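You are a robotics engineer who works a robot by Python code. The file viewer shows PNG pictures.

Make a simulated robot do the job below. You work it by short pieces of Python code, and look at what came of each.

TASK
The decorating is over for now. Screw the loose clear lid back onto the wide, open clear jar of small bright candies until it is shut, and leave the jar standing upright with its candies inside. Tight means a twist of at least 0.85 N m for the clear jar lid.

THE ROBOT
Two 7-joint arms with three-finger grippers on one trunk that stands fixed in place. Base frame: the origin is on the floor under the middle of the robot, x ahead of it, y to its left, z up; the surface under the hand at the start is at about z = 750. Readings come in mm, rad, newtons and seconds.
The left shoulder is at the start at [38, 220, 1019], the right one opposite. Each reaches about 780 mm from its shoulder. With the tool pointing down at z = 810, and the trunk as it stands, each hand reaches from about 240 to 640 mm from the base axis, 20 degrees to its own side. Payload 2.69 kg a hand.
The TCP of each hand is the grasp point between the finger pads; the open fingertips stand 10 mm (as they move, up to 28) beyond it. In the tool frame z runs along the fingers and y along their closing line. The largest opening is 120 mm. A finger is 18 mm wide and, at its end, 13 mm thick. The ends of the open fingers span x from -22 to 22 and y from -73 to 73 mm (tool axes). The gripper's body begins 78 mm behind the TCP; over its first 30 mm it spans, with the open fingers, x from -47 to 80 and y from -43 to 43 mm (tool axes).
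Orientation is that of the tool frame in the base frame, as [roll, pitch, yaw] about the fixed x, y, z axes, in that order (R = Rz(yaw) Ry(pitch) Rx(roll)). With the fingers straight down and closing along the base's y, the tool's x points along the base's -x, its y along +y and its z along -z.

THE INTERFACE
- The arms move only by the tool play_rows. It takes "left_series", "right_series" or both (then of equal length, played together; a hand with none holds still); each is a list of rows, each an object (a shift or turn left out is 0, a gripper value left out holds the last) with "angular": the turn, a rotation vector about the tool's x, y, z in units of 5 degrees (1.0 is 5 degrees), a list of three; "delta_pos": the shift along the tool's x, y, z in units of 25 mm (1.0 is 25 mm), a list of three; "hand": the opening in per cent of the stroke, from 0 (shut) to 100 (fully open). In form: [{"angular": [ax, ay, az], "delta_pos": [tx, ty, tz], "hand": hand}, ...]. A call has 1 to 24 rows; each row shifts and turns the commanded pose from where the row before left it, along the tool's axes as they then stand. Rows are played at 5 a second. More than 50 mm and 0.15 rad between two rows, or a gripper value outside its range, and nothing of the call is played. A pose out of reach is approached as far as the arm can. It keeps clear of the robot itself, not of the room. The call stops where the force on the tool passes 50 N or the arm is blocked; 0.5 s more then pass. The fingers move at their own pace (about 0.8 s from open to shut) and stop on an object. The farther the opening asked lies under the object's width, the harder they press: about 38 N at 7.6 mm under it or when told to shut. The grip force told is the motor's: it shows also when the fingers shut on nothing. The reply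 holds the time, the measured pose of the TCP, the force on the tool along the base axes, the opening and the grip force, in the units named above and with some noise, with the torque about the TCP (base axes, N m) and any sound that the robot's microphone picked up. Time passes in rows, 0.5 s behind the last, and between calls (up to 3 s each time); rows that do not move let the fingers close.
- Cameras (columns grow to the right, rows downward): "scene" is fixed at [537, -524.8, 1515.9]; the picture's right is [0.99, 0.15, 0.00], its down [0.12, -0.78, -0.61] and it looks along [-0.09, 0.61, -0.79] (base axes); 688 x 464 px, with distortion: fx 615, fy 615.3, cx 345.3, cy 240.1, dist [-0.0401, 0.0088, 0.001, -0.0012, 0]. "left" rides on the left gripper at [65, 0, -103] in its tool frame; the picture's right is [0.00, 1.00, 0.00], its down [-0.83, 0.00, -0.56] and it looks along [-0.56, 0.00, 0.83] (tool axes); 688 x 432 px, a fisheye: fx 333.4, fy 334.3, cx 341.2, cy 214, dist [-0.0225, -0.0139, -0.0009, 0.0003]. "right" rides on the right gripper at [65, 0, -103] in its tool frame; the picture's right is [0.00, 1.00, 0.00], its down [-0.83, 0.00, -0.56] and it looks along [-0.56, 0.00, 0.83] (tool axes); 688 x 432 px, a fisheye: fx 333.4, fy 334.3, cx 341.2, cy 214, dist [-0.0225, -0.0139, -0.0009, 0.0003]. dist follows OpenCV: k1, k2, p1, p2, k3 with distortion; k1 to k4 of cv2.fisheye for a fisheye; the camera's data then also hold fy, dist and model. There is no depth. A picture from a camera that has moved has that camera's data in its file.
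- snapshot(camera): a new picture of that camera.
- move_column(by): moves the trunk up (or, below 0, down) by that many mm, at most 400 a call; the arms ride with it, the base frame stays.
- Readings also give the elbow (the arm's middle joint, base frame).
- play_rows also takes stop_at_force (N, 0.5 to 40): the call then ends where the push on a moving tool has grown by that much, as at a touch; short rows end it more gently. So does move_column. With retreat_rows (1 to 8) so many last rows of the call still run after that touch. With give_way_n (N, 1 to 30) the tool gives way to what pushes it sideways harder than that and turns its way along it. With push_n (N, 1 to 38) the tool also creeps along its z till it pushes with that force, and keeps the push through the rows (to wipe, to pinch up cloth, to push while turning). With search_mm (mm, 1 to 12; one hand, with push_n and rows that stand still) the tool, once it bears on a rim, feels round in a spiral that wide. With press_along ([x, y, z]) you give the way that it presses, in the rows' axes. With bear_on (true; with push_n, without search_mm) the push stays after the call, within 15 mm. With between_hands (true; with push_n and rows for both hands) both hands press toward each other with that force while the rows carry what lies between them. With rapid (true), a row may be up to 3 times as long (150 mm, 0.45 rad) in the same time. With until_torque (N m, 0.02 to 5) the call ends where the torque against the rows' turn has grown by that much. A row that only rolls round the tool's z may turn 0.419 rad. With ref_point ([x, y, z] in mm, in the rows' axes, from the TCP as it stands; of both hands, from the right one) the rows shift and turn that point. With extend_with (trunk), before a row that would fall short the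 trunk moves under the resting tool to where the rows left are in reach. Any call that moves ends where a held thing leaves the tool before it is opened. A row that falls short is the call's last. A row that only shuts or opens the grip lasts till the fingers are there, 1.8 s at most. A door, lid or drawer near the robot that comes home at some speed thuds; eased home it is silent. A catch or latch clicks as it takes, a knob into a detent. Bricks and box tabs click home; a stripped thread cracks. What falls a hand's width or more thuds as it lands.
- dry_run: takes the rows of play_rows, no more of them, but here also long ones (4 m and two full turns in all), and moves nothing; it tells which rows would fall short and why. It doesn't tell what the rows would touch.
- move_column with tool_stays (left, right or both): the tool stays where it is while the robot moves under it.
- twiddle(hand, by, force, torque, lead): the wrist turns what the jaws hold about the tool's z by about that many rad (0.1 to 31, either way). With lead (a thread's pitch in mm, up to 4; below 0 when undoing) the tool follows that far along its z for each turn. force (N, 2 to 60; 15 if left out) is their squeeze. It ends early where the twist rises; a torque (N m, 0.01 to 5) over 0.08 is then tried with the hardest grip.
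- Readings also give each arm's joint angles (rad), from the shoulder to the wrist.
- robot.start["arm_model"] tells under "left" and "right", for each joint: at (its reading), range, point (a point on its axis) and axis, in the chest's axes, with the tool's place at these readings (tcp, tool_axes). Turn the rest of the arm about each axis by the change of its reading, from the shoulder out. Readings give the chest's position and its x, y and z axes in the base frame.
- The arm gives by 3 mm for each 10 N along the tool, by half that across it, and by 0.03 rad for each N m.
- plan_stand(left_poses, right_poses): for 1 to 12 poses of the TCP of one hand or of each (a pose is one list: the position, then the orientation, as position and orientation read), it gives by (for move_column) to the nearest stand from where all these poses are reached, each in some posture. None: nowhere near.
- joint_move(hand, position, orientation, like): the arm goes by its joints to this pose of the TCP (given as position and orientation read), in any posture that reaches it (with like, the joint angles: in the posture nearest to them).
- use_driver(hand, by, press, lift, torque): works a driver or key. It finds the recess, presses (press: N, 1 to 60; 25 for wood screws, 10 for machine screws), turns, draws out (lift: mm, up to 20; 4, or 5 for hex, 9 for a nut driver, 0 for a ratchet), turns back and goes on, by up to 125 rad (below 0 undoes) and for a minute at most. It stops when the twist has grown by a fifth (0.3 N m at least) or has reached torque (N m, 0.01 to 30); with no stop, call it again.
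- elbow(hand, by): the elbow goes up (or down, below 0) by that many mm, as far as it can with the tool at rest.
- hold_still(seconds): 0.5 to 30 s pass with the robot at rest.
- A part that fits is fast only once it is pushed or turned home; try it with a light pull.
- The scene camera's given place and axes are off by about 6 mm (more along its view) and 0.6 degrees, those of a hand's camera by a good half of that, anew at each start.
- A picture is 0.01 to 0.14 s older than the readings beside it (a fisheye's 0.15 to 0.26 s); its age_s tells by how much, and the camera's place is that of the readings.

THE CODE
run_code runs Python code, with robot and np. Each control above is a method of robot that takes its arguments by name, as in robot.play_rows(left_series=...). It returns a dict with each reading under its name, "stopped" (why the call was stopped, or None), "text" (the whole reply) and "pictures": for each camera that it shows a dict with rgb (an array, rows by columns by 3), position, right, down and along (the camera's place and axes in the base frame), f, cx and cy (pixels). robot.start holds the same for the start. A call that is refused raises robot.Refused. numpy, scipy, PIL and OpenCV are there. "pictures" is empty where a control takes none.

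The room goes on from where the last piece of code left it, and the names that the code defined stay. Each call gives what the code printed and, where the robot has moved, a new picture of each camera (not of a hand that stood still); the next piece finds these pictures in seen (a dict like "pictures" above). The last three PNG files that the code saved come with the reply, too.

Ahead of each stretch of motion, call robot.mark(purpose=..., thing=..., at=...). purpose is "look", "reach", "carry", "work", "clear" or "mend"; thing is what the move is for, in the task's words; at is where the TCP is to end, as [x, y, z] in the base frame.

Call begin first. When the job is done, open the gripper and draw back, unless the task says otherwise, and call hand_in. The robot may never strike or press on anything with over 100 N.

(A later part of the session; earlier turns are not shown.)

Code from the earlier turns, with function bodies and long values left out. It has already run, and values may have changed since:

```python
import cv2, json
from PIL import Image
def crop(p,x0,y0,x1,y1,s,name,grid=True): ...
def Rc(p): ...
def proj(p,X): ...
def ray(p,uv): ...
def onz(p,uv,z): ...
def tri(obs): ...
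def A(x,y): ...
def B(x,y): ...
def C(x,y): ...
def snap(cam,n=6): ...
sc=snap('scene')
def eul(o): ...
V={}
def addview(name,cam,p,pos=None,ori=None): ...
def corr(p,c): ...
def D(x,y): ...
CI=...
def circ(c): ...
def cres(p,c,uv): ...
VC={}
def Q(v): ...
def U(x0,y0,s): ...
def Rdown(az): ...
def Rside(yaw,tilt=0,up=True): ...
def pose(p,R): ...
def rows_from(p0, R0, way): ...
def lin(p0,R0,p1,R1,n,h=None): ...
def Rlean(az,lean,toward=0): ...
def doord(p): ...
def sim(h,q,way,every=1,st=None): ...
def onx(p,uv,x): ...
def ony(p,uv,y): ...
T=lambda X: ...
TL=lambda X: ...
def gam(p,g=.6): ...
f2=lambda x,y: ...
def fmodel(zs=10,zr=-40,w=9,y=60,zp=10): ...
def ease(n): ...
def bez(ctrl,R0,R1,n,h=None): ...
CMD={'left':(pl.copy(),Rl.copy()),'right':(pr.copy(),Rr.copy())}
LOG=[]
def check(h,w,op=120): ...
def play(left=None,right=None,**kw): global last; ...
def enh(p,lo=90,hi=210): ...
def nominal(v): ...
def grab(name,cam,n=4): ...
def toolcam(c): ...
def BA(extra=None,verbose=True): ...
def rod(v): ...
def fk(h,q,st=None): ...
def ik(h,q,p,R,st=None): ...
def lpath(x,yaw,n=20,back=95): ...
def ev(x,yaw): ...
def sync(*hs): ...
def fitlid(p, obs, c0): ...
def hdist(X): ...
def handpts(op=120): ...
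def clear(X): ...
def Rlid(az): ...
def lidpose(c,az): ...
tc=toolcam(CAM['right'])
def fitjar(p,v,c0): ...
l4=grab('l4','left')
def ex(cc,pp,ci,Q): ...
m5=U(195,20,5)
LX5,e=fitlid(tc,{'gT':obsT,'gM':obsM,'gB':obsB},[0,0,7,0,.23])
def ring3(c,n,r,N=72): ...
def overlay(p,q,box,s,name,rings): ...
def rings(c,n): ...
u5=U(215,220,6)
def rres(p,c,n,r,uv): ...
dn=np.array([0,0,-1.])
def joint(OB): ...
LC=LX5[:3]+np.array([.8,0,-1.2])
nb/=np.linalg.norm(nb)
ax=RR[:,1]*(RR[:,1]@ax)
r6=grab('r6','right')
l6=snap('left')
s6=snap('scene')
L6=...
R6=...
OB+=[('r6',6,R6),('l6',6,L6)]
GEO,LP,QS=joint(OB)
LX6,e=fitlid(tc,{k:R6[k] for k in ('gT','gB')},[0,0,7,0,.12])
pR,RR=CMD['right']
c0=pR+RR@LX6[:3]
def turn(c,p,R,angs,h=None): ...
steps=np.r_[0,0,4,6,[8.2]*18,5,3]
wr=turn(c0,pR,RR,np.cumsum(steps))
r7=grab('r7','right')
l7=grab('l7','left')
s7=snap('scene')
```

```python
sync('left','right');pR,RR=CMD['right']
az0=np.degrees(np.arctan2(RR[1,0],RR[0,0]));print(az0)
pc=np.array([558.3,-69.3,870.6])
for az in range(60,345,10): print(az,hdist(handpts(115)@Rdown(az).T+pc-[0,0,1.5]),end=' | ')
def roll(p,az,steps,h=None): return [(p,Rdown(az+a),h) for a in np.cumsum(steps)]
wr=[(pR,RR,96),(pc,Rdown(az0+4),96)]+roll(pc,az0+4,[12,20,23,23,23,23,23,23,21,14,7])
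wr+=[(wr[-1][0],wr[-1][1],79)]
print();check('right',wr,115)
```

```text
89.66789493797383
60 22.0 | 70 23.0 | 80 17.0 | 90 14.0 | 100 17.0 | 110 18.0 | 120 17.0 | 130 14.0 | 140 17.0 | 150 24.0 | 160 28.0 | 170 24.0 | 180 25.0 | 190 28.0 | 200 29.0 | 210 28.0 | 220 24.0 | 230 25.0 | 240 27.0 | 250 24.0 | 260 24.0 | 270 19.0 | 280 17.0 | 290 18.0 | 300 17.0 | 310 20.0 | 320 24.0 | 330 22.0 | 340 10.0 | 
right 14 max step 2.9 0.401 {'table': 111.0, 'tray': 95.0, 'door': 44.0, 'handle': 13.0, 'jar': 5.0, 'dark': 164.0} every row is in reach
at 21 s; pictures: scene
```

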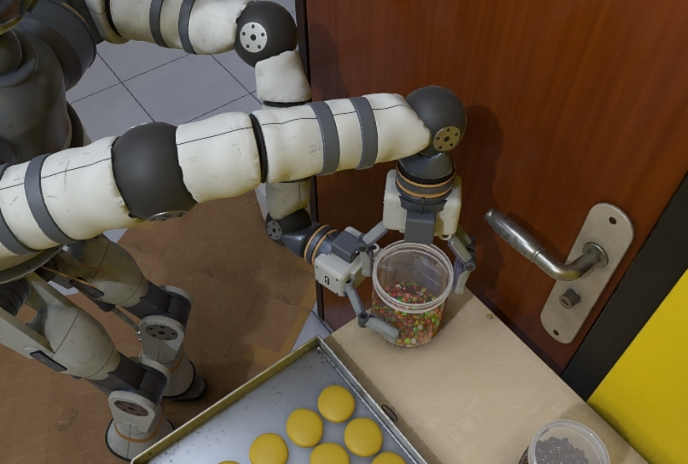

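```python
wr=[(p,R,95 if h==96 else h) for p,R,h in wr]
robot.mark(purpose='work',thing='clear lid',at=[float(v) for v in pc])
r=play(right=wr)
r8=grab('r8','right');l8=grab('l8','left');s8=snap('scene')
crop(r8,185,20,490,310,4,'a.png');crop(l8,215,220,450,372,6,'b.png');
```

```text
right off cmd [ 0.   0.4 -2.4] [-0.046  0.361 -0.442]
time_s: 26.0
left_position: [559.4, -69.9, 794.2]
left_orientation: [0.26, 1.569, -0.267]
left_contact_force: [-2.0, -1.5, 0.6]
left_torque: [0.06, 0.06, 0.02]
left_gripper_width: 96.7
left_finger_force: 36.6
left_joint angles: [2.005, -0.093, 0.531, 1.546, -0.349, 1.269, -0.447]
left_elbow: [327.7, 178.9, 1021.3]
right_position: [558.3, -68.9, 868.2]
right_orientation: [3.136, 0.003, -0.956]
right_contact_force: [0.9, -0.6, 2.3]
right_torque: [0.08, -0.15, 0.01]
right_gripper_width: 103.6
right_finger_force: 37.5
right_joint angles: [2.192, 0.003, 1.11, 0.665, -1.042, -1.525, -1.604]
right_elbow: [322.4, -198.7, 1087.7]
right joints allow a turn about the tool's z of: [4.712, -1.396]
trunk travel left (down, up): [-387.0, 51.0]
chest position: [18.8, 1.1, 1028.1]
chest axes: [[0.9398, 0.0, -0.3416], [0.0, 1.0, 0.0], [0.3416, 0.0, 0.9398]]
at 26 s; pictures: scene, right, a.png, b.png
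```

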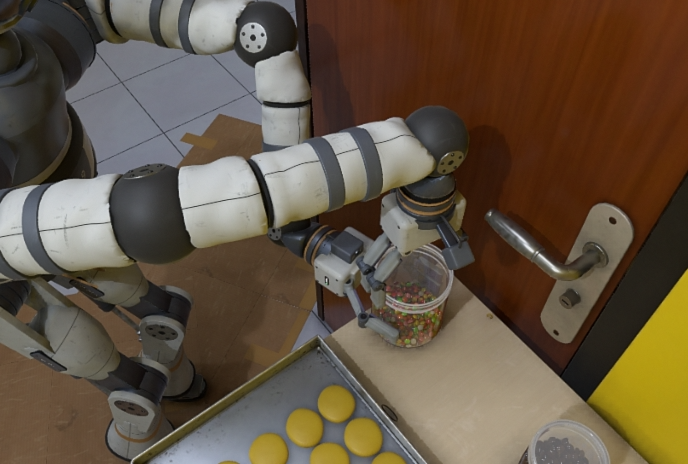

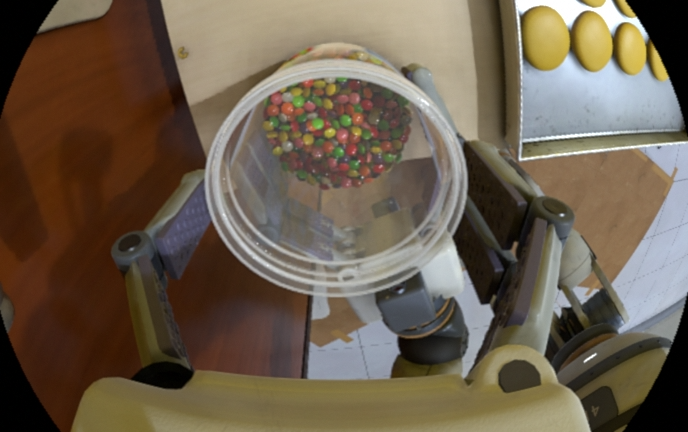

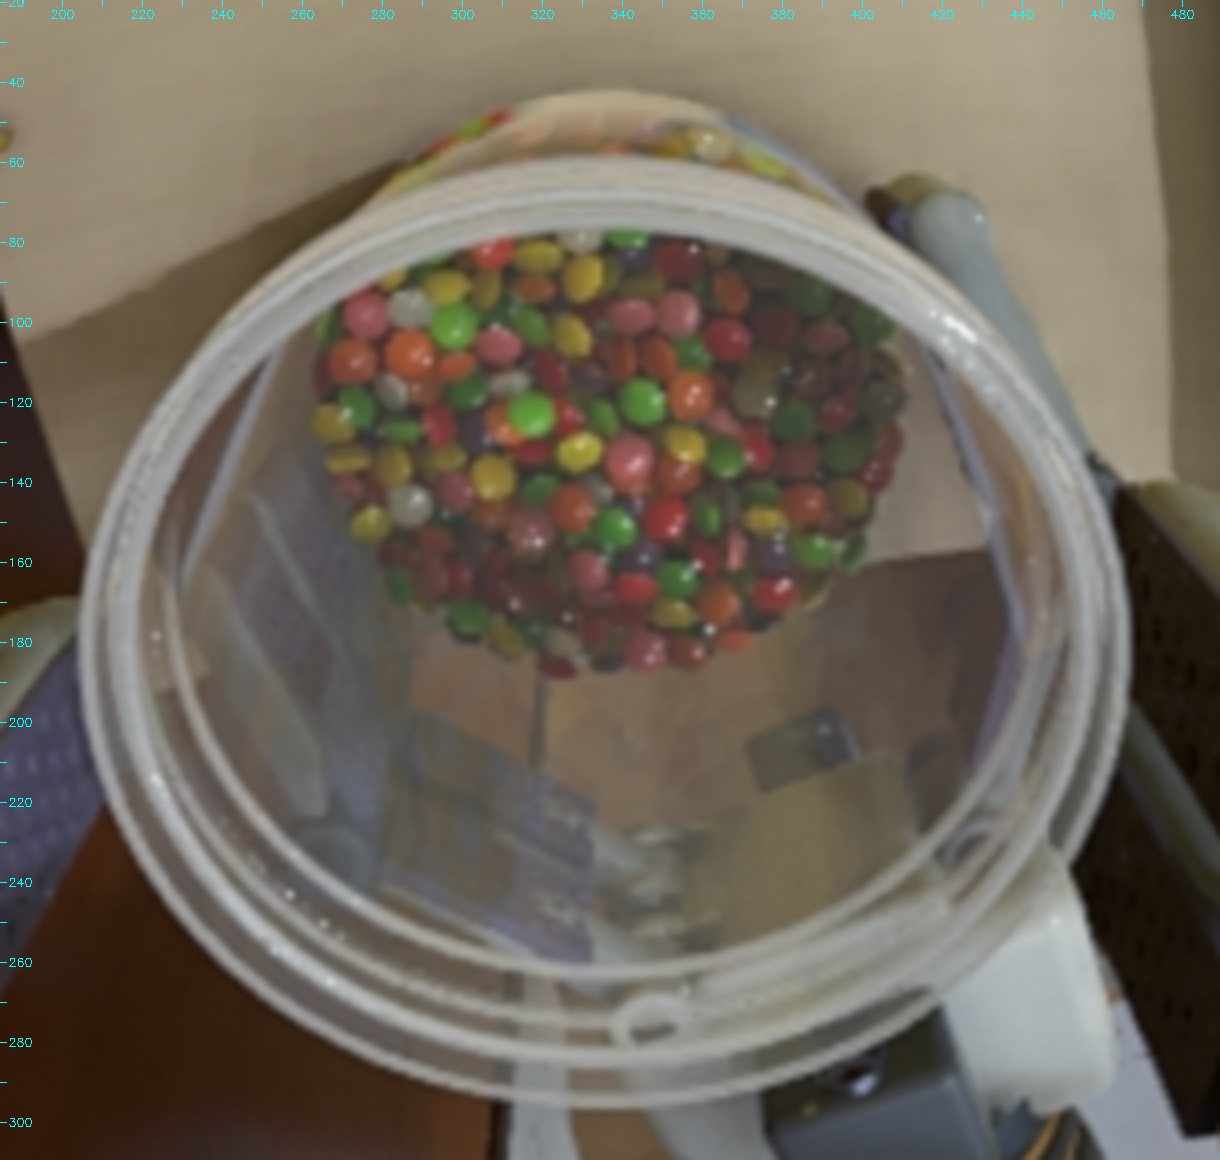

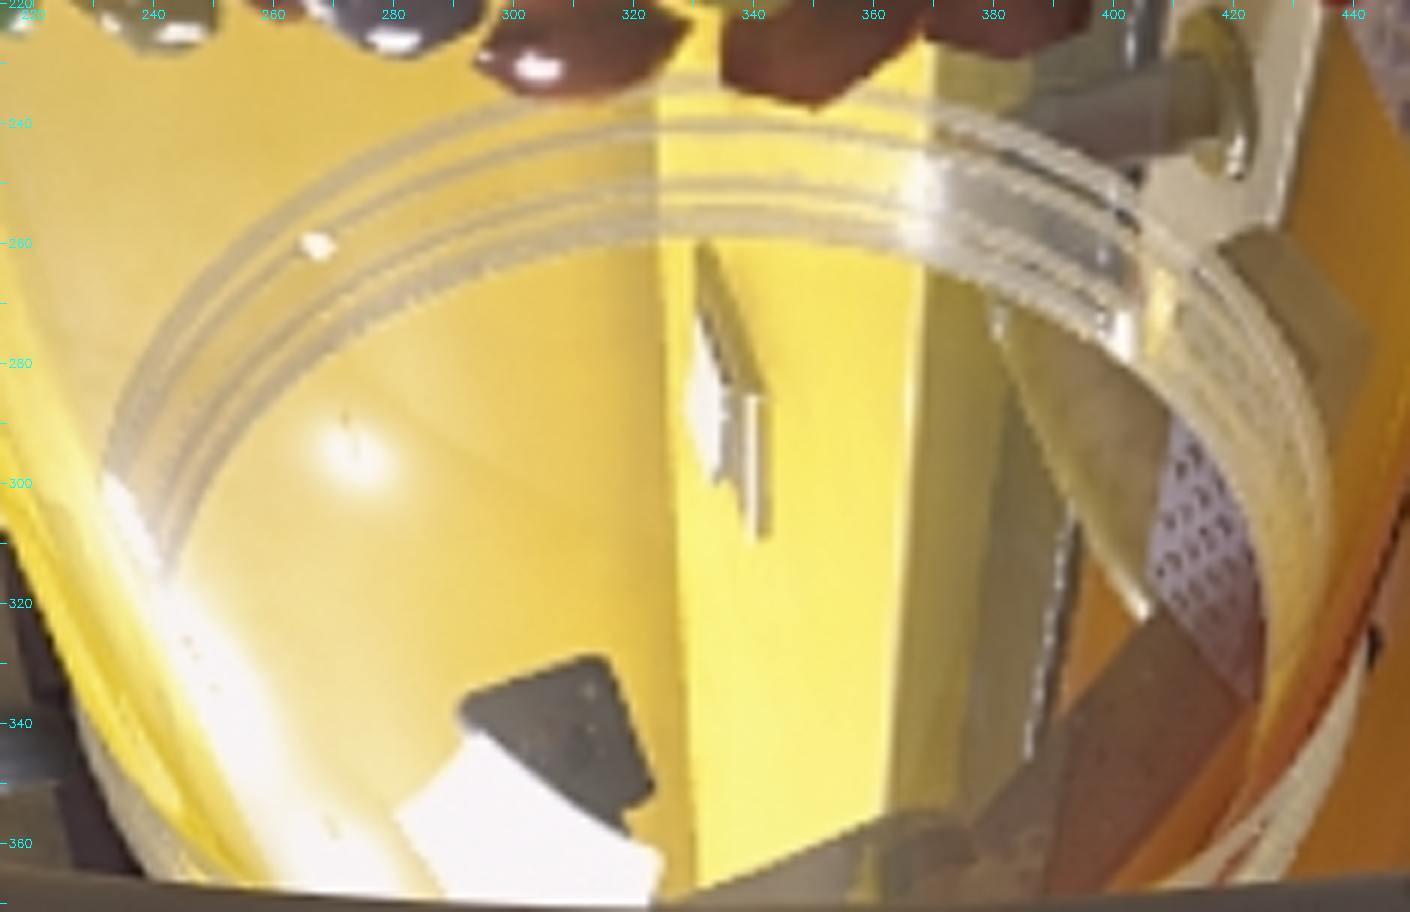

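```python
def rollrows(steps): return [{'angular':[0,0,s/5]} for s in steps]
robot.mark(purpose='work',thing='clear lid',at=[558.3,-69,866])
last=robot.play_rows(right_series=rollrows([6,12,16,16,16,16,12,9]+[6]*16),push_n=6,until_torque=0.35);LOG.append(last);print(last['text'])
l9=grab('l9','left');s9=snap('scene')
crop(l9,215,220,450,372,6,'b.png');crop(s9,360,235,470,320,10,'c.png');
```

```text
time_s: 30.8
left_position: [559.2, -69.9, 792.8]
left_orientation: [-0.38, 1.567, -0.894]
left_contact_force: [0.0, -0.3, -0.1]
left_torque: [0.06, 0.02, 0.56]
left_gripper_width: 96.7
left_finger_force: 35.7
left_joint angles: [2.004, -0.094, 0.534, 1.548, -0.34, 1.278, -0.45]
left_elbow: [327.7, 178.9, 1021.3]
right_position: [558.4, -69.6, 866.2]
right_orientation: [3.141, -0.002, 2.299]
right_contact_force: [1.1, 0.4, 0.1]
right_torque: [0.05, -0.05, -0.6]
right_gripper_width: 103.6
right_finger_force: 38.0
right_joint angles: [2.314, -0.084, 0.656, 0.686, -0.576, -1.393, 1.316]
right_elbow: [312.2, -178.1, 1110.6]
right joints allow a turn about the tool's z of: [1.92, -4.363]
trunk travel left (down, up): [-387.0, 51.0]
chest position: [19.0, 1.0, 1028.0]
chest axes: [[0.9396, 0.0, -0.3422], [0.0, 1.0, 0.0001], [0.3422, -0.0001, 0.9396]]
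stopped in row 22 (right hand): the torque grew by the amount asked; the commanded pose is now the measured one
at 31 s; pictures: scene, right, left, b.png, c.png
```

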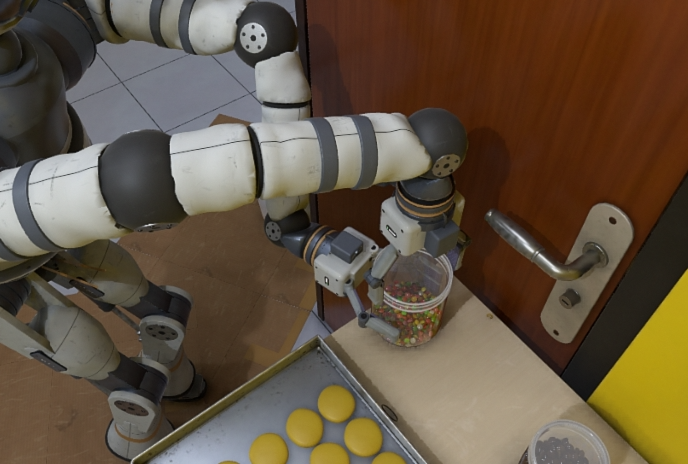

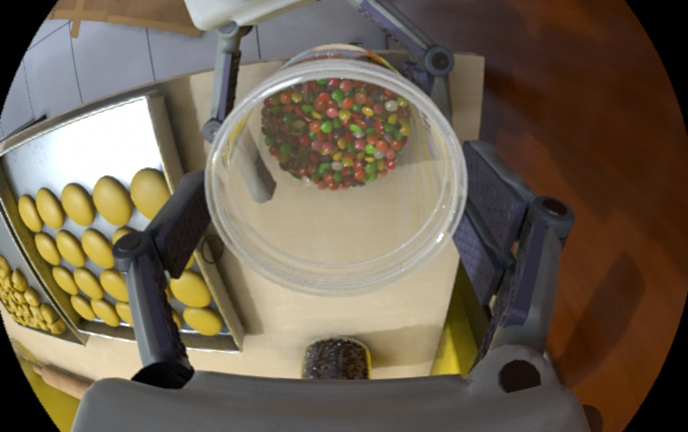

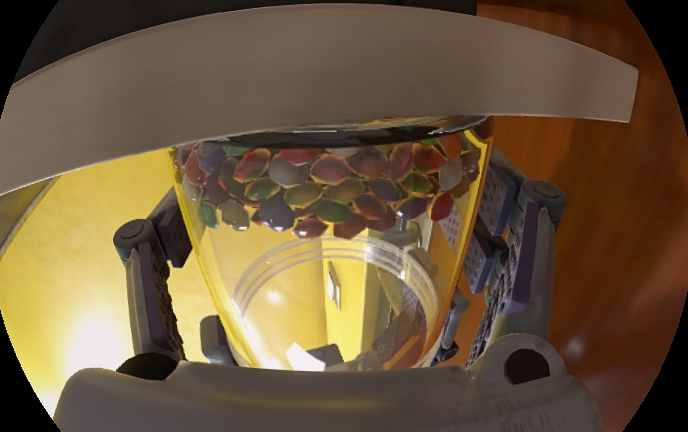

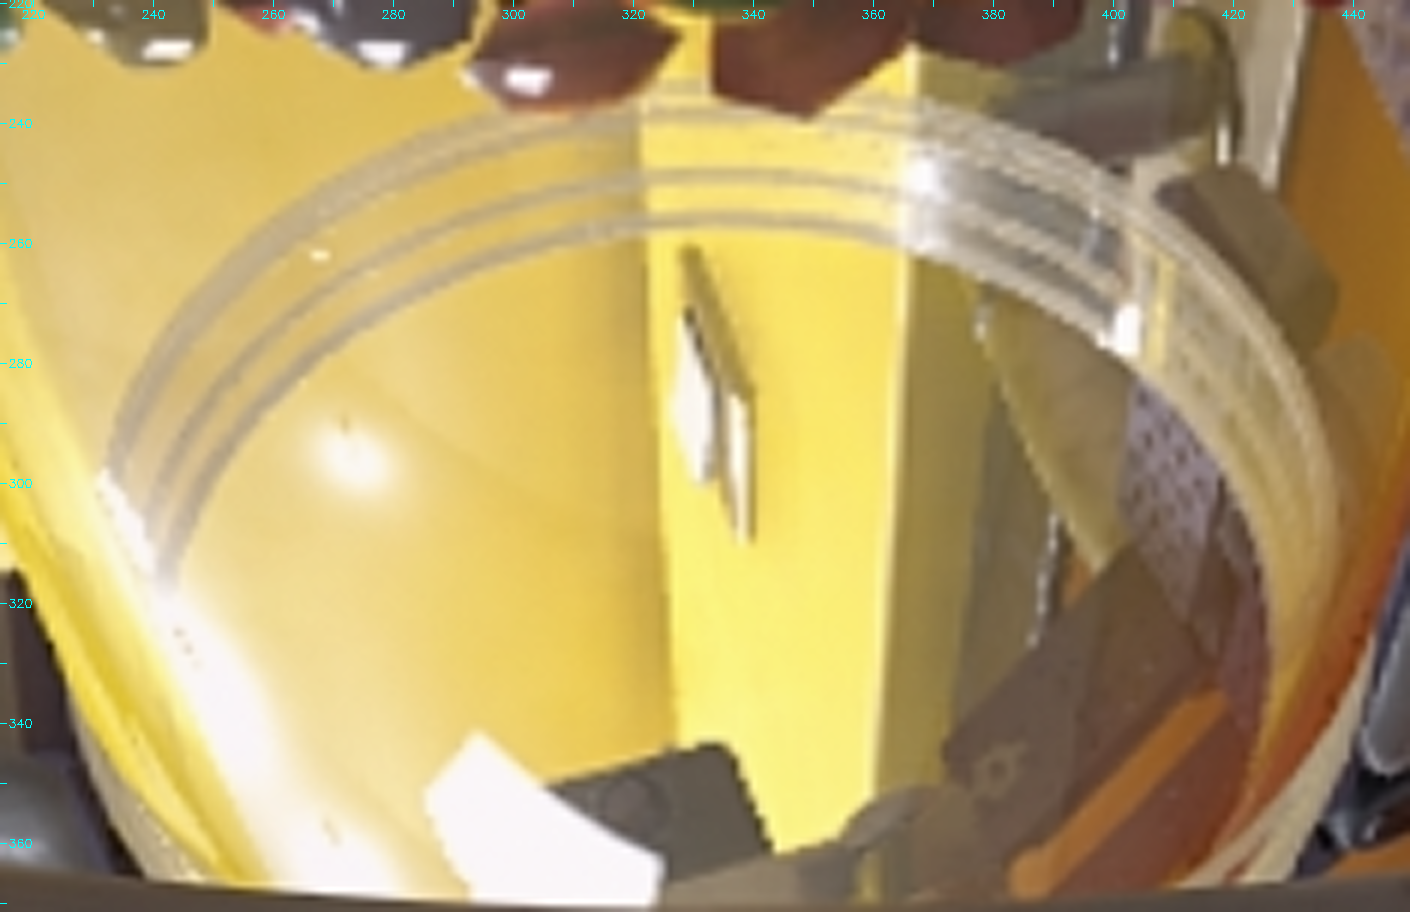

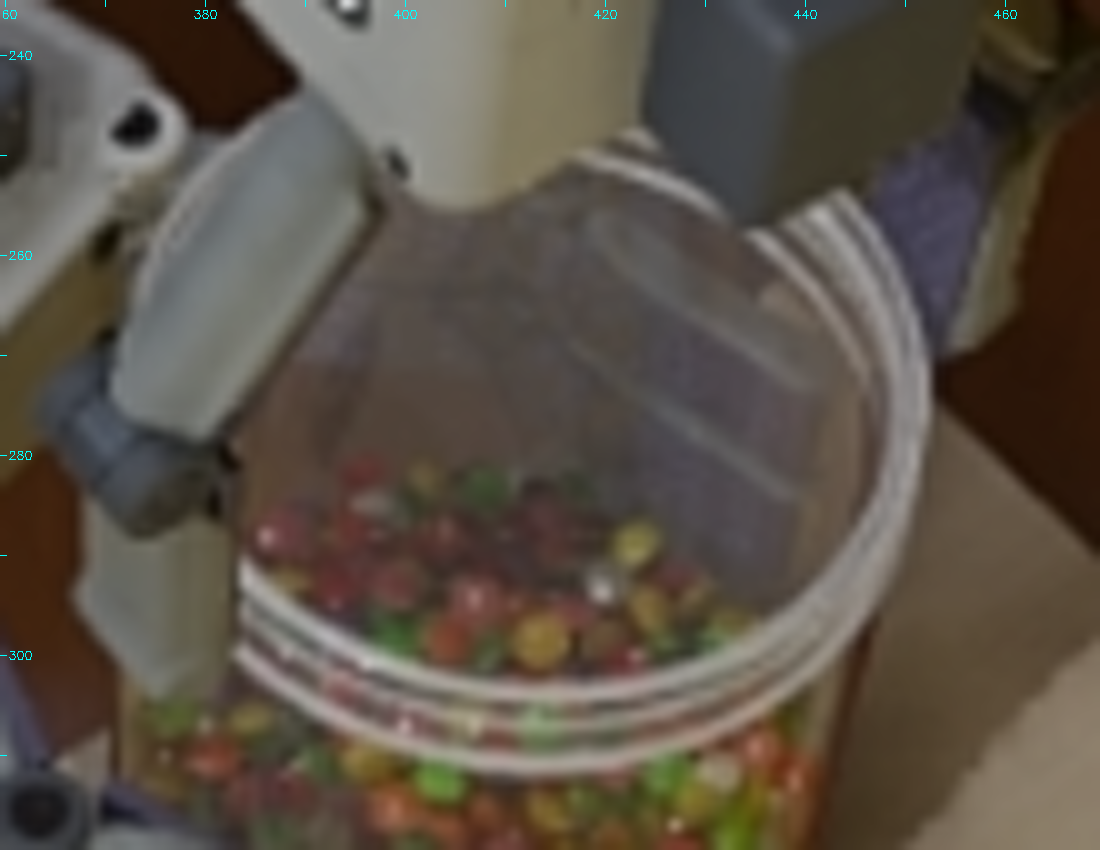

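```python
last=robot.play_rows(right_series=rollrows([2,2,2,1.5,1,.5,0,0]),until_torque=2.0);LOG.append(last);print(last['text'])
```

```text
time_s: 32.4
left_position: [559.7, -70.0, 792.9]
left_orientation: [-0.736, 1.565, -1.291]
left_contact_force: [2.6, 0.3, 0.7]
left_mean force: [2.98, 0.42, 0.09]
left_torque: [-0.02, 0.02, -0.71]
left_gripper_width: 96.2
left_finger_force: 34.2
left_joint angles: [2.007, -0.082, 0.518, 1.543, -0.389, 1.253, -0.417]
left_elbow: [326.2, 183.7, 1021.0]
right_position: [558.2, -69.1, 866.5]
right_orientation: [-3.136, -0.01, 2.179]
right_contact_force: [-2.4, 0.0, 0.8]
right_mean force: [-2.32, -0.47, 0.39]
right_torque: [0.02, 0.06, 0.68]
right_gripper_width: 103.6
right_finger_force: 37.2
right_joint angles: [2.307, -0.094, 0.637, 0.66, -0.548, -1.407, 1.422]
right_elbow: [313.6, -176.0, 1109.0]
right joints allow a turn about the tool's z of: [1.745, -4.538]
trunk travel left (down, up): [-387.0, 51.0]
chest position: [17.4, 0.1, 1028.3]
chest axes: [[0.9398, 0.0, -0.3417], [0.0, 1.0, 0.0], [0.3417, 0.0, 0.9398]]
at 32 s; pictures: scene, right, left
```

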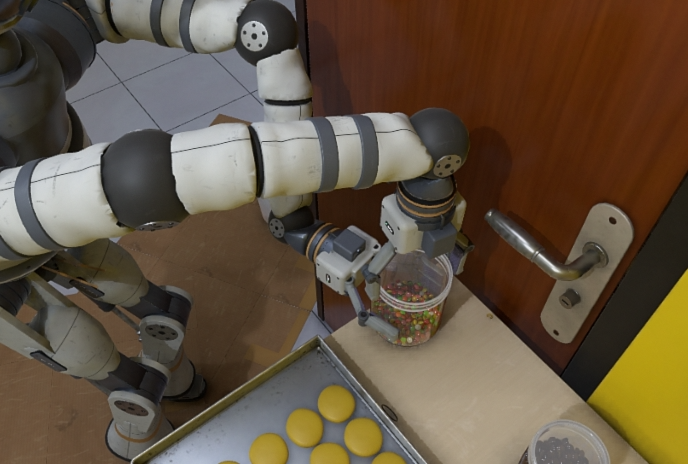

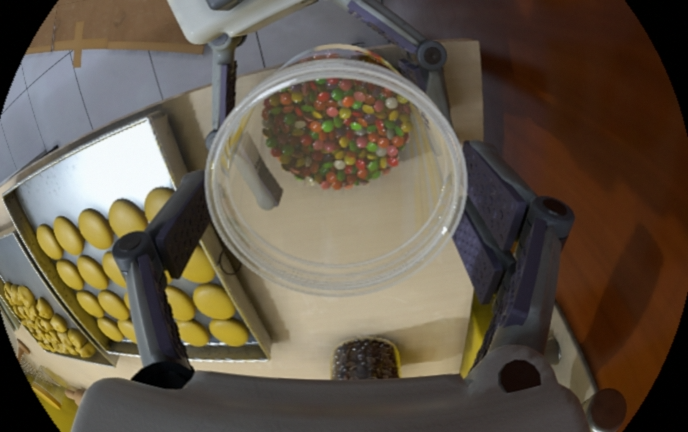

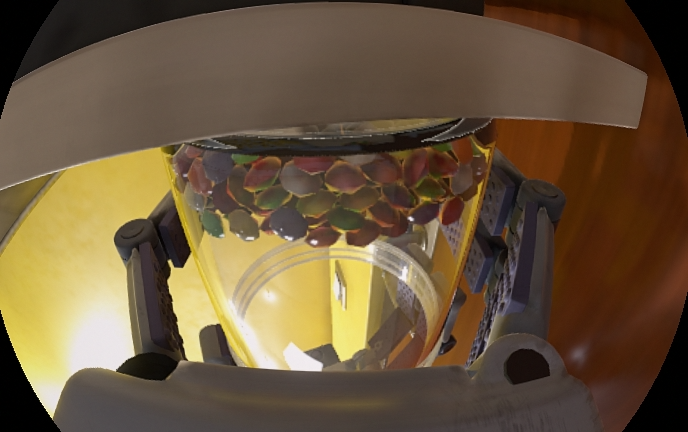

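```python
l10=grab('l10','left');s10=snap('scene');r10=grab('r10','right')
Image.fromarray(np.vstack([crop(p,100,100,600,300,3,'a.png') for p in (l9,l10)])).save('a.png')
Image.fromarray(np.hstack([crop(p,340,235,470,360,4,'b.png') for p in (s8,s9,s10)])).save('b.png')
def flow(a,b,pts):
    g=lambda p:cv2.cvtColor(p['rgb'],cv2.COLOR_RGB2GRAY);p=np.array(pts,np.float32).reshape(-1,1,2)
    return (cv2.calcOpticalFlowPyrLK(g(a),g(b),p,None,winSize=(15,15),maxLevel=2)[0]-p).reshape(-1,2)
pts=[(413,340),(420,327),(432,320),(408,283),(423,289),(400,300)]
print(flow(s8,s9,pts).T,flow(s9,s10,pts).T,sep='\n')
```

```text
[[-0.43  -0.365 -0.398  0.044 -0.321 -0.103]
 [-0.766 -0.801 -0.306 -0.668 -0.336 -0.665]]
[[-3.479 -1.846 -1.188  1.674  0.705  0.012]
 [-0.522  0.325  0.861 -0.637  0.718 -0.469]]
at 32 s; pictures: a.png, b.png
```

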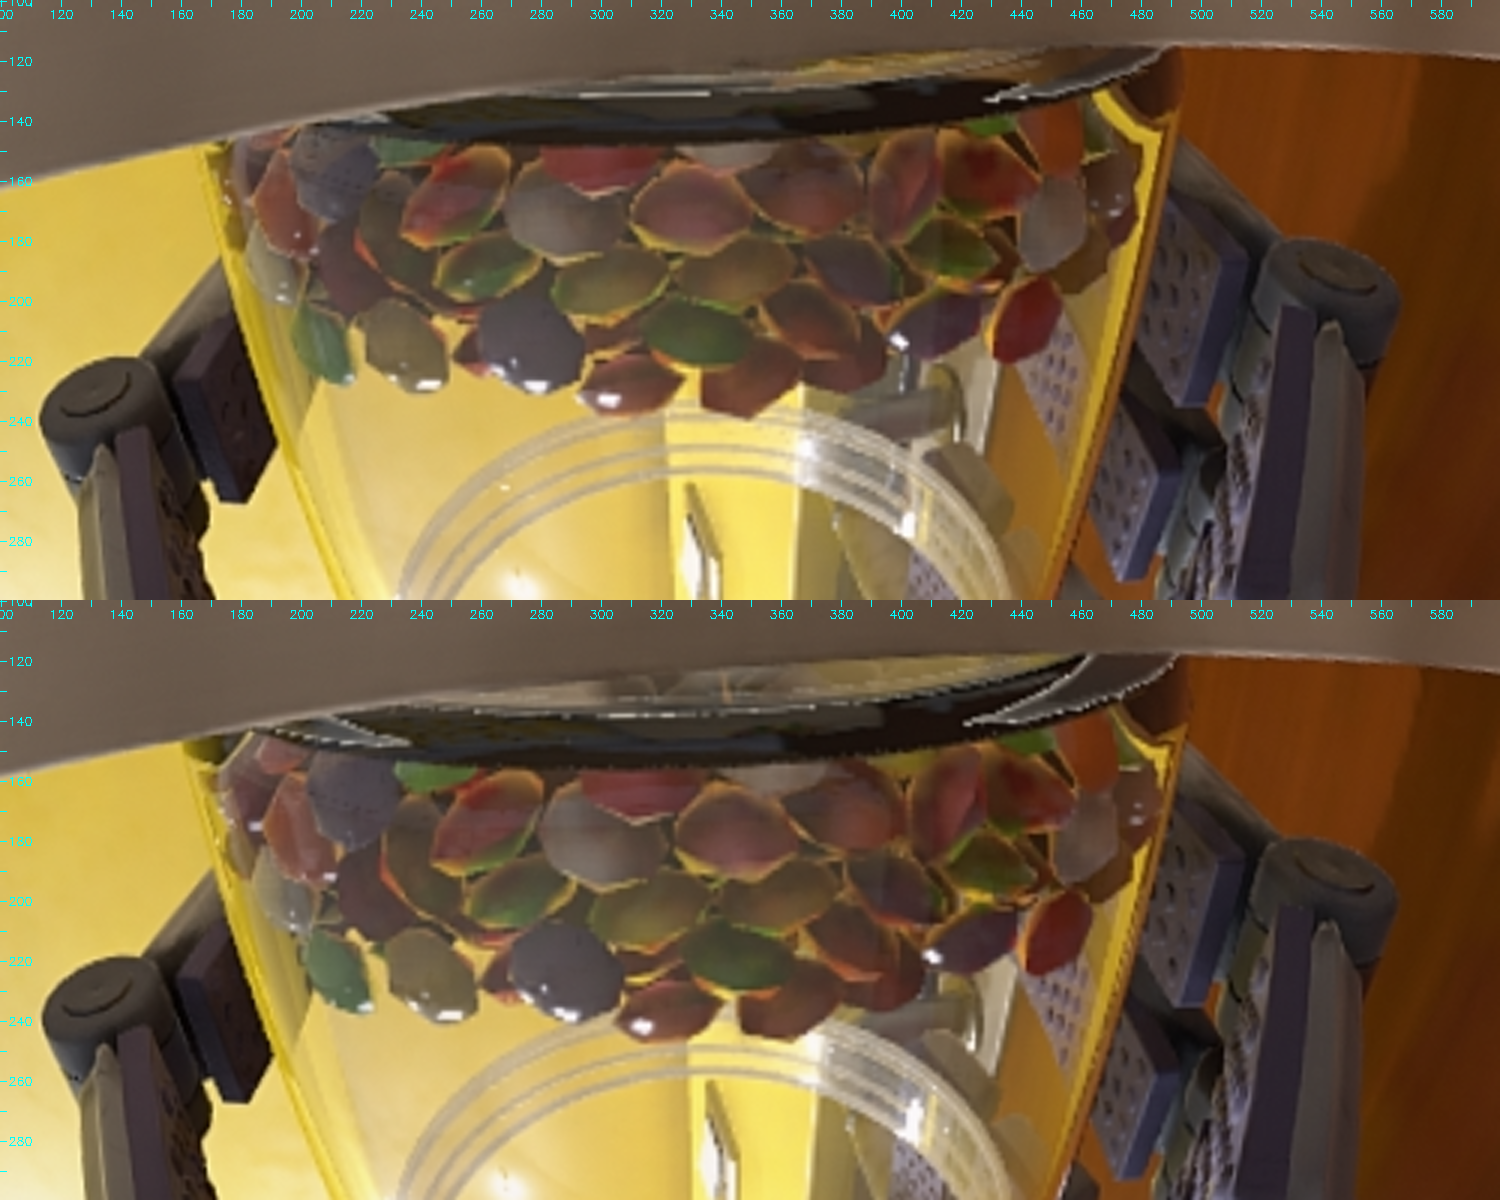

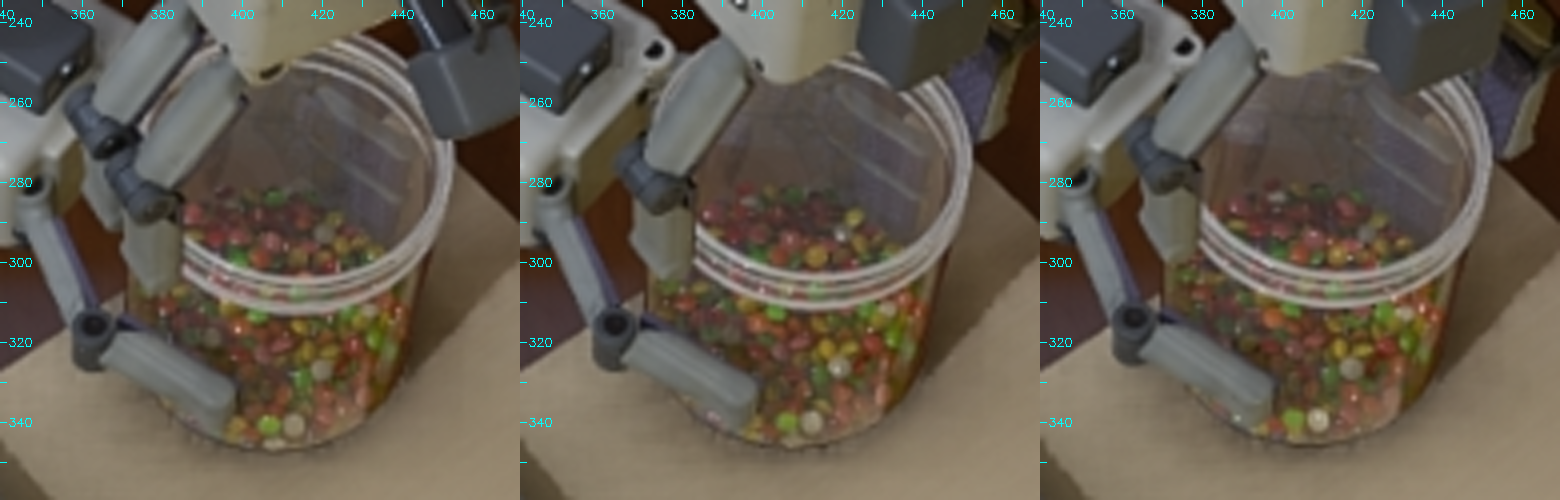

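```python
robot.mark(purpose='work',thing='clear lid',at=[558.3,-69,866])
last=robot.play_rows(left_series=[{'hand':0}],right_series=[{'hand':0}]);LOG.append(last)
print({k:last[k] for k in last if any(s in k for s in ('torque','force','width','stopped'))})
last=robot.play_rows(right_series=rollrows([0,.5,1,1,1,1,1,1,.5,0,0]),push_n=15,until_torque=0.9);LOG.append(last);print(last['text'])
l11=grab('l11','left');s11=snap('scene');r11=grab('r11','right')
Image.fromarray(np.vstack([crop(p,100,100,600,300,3,'a.png') for p in (l10,l11)])).save('a.png')
print(flow(s10,s11,[(409.5,339),(418,327),(431,321),(410,282),(424,290)]).T)
```

```text
{'stopped': None, 'left_contact_force': [2.7, -0.2, -0.1], 'left_mean force': [2.65, 0.77, 0.08], 'left_torque': [-0.01, 0.0, -0.72], 'left_gripper_width': 96.2, 'left_finger_force': 33.3, 'right_contact_force': [-3.0, -0.6, -0.7], 'right_mean force': [-3.09, -0.14, 0.2], 'right_torque': [0.04, 0.11, 0.67], 'right_gripper_width': 103.6, 'right_finger_force': 37.9}
time_s: 35.2
left_position: [559.5, -69.7, 792.7]
left_orientation: [0.135, 1.566, -0.429]
left_contact_force: [5.8, 0.7, -0.5]
left_mean force: [5.02, 1.25, 0.28]
left_torque: [0.06, -0.1, -0.98]
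left_gripper_width: 96.2
left_finger_force: 34.1
left_joint angles: [2.007, -0.082, 0.513, 1.538, -0.4, 1.246, -0.412]
left_elbow: [328.4, 182.1, 1022.7]
right_position: [557.5, -69.5, 866.5]
right_orientation: [-3.14, -0.008, 2.071]
right_contact_force: [-7.1, 0.7, 16.0]
right_mean force: [-7.31, 0.57, 15.88]
right_torque: [0.04, 0.01, 1.0]
right_gripper_width: 103.6
right_finger_force: 37.1
right_joint angles: [2.318, -0.098, 0.614, 0.675, -0.527, -1.388, 1.529]
right_elbow: [311.8, -177.3, 1109.7]
right joints allow a turn about the tool's z of: [1.571, -4.712]
trunk travel left (down, up): [-387.0, 51.0]
chest position: [16.9, -0.2, 1028.3]
chest axes: [[0.9402, -0.0001, -0.3406], [0.0, 1.0, -0.0002], [0.3406, 0.0002, 0.9402]]
[[-0.318 -0.177 -0.123  0.18   0.275]
 [-0.087 -0.015 -0.    -0.044  0.08 ]]
at 35 s; pictures: scene, right, left, a.png
```

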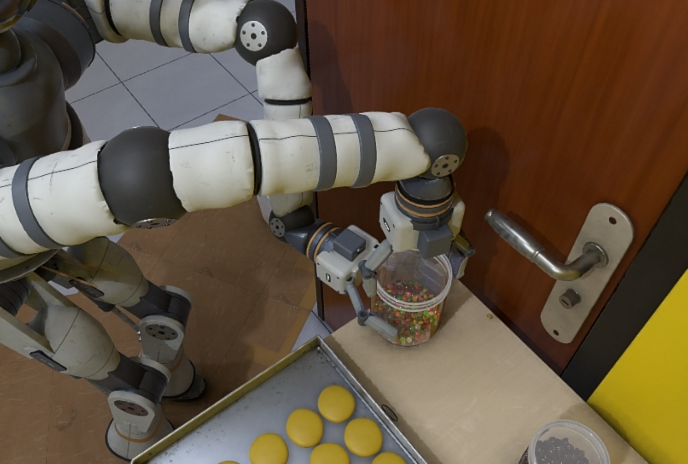

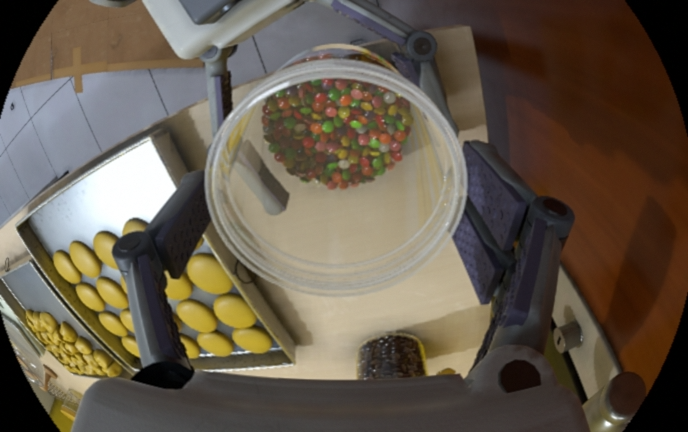

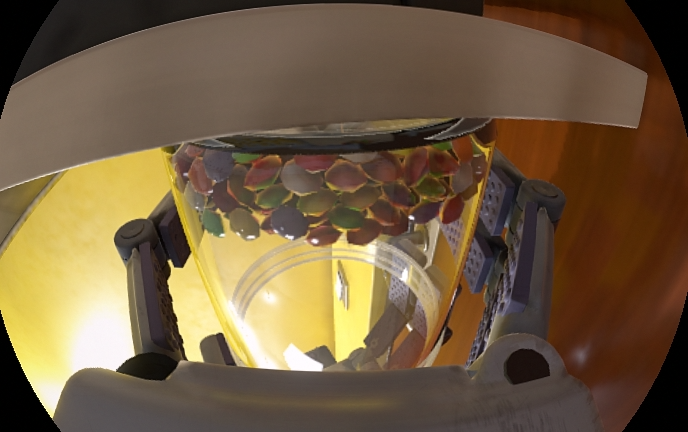

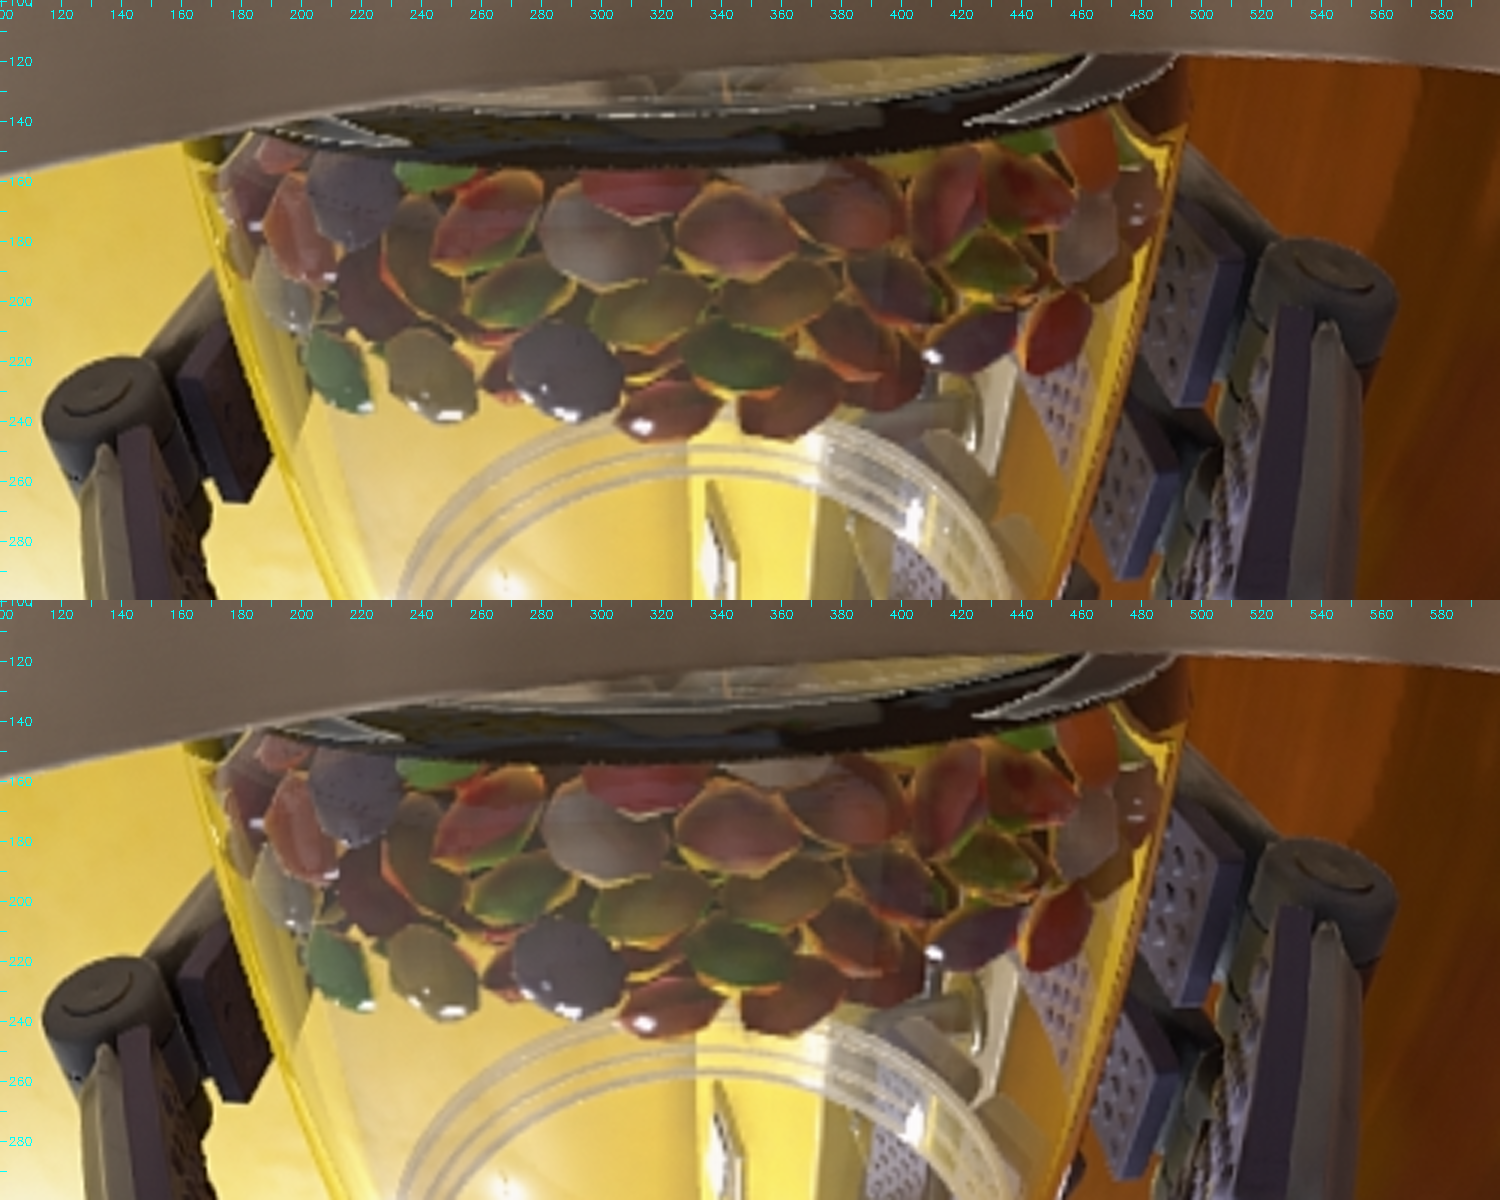

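```python
last=robot.play_rows(right_series=rollrows([.5,1,1,1,.5,0,0]),push_n=12,until_torque=0.5);LOG.append(last);print(last['text'])
l12=grab('l12','left');s12=snap('scene');r12=grab('r12','right')
print(flow(s11,s12,[(409.5,339),(418,327),(431,321),(410,282),(424,290)]).T)
Image.fromarray(np.hstack([crop(p,355,232,465,356,6,'b.png') for p in (sc,s12)])).save('b.png')
Image.fromarray(np.vstack([crop(p,140,100,520,300,4,'a.png') for p in (l4,l12)])).save('a.png')
```

```text
time_s: 36.8
left_position: [559.2, -69.4, 792.7]
left_orientation: [0.435, 1.566, -0.132]
left_contact_force: [3.6, 1.9, -0.7]
left_mean force: [4.26, 2.44, -0.3]
left_torque: [0.11, -0.12, -1.12]
left_gripper_width: 96.2
left_finger_force: 34.1
left_joint angles: [2.009, -0.08, 0.511, 1.539, -0.407, 1.246, -0.41]
left_elbow: [328.2, 183.4, 1021.2]
right_position: [557.7, -69.5, 866.4]
right_orientation: [3.141, -0.003, 2.005]
right_contact_force: [-4.1, 0.5, 13.4]
right_mean force: [-4.36, 0.06, 11.91]
right_torque: [0.05, -0.08, 1.24]
right_gripper_width: 103.6
right_finger_force: 37.4
right_joint angles: [2.323, -0.099, 0.602, 0.684, -0.517, -1.381, 1.593]
right_elbow: [312.5, -174.8, 1111.2]
right joints allow a turn about the tool's z of: [1.571, -4.712]
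trunk travel left (down, up): [-387.0, 51.0]
chest position: [17.2, -0.1, 1028.3]
chest axes: [[0.9401, -0.0001, -0.3409], [0.0, 1.0, -0.0003], [0.3409, 0.0003, 0.9401]]
[[-0.583 -0.024  0.102  0.752  0.681]
 [ 0.021  0.184  0.379  0.175  0.201]]
at 37 s; pictures: scene, right, left, b.png, a.png
```

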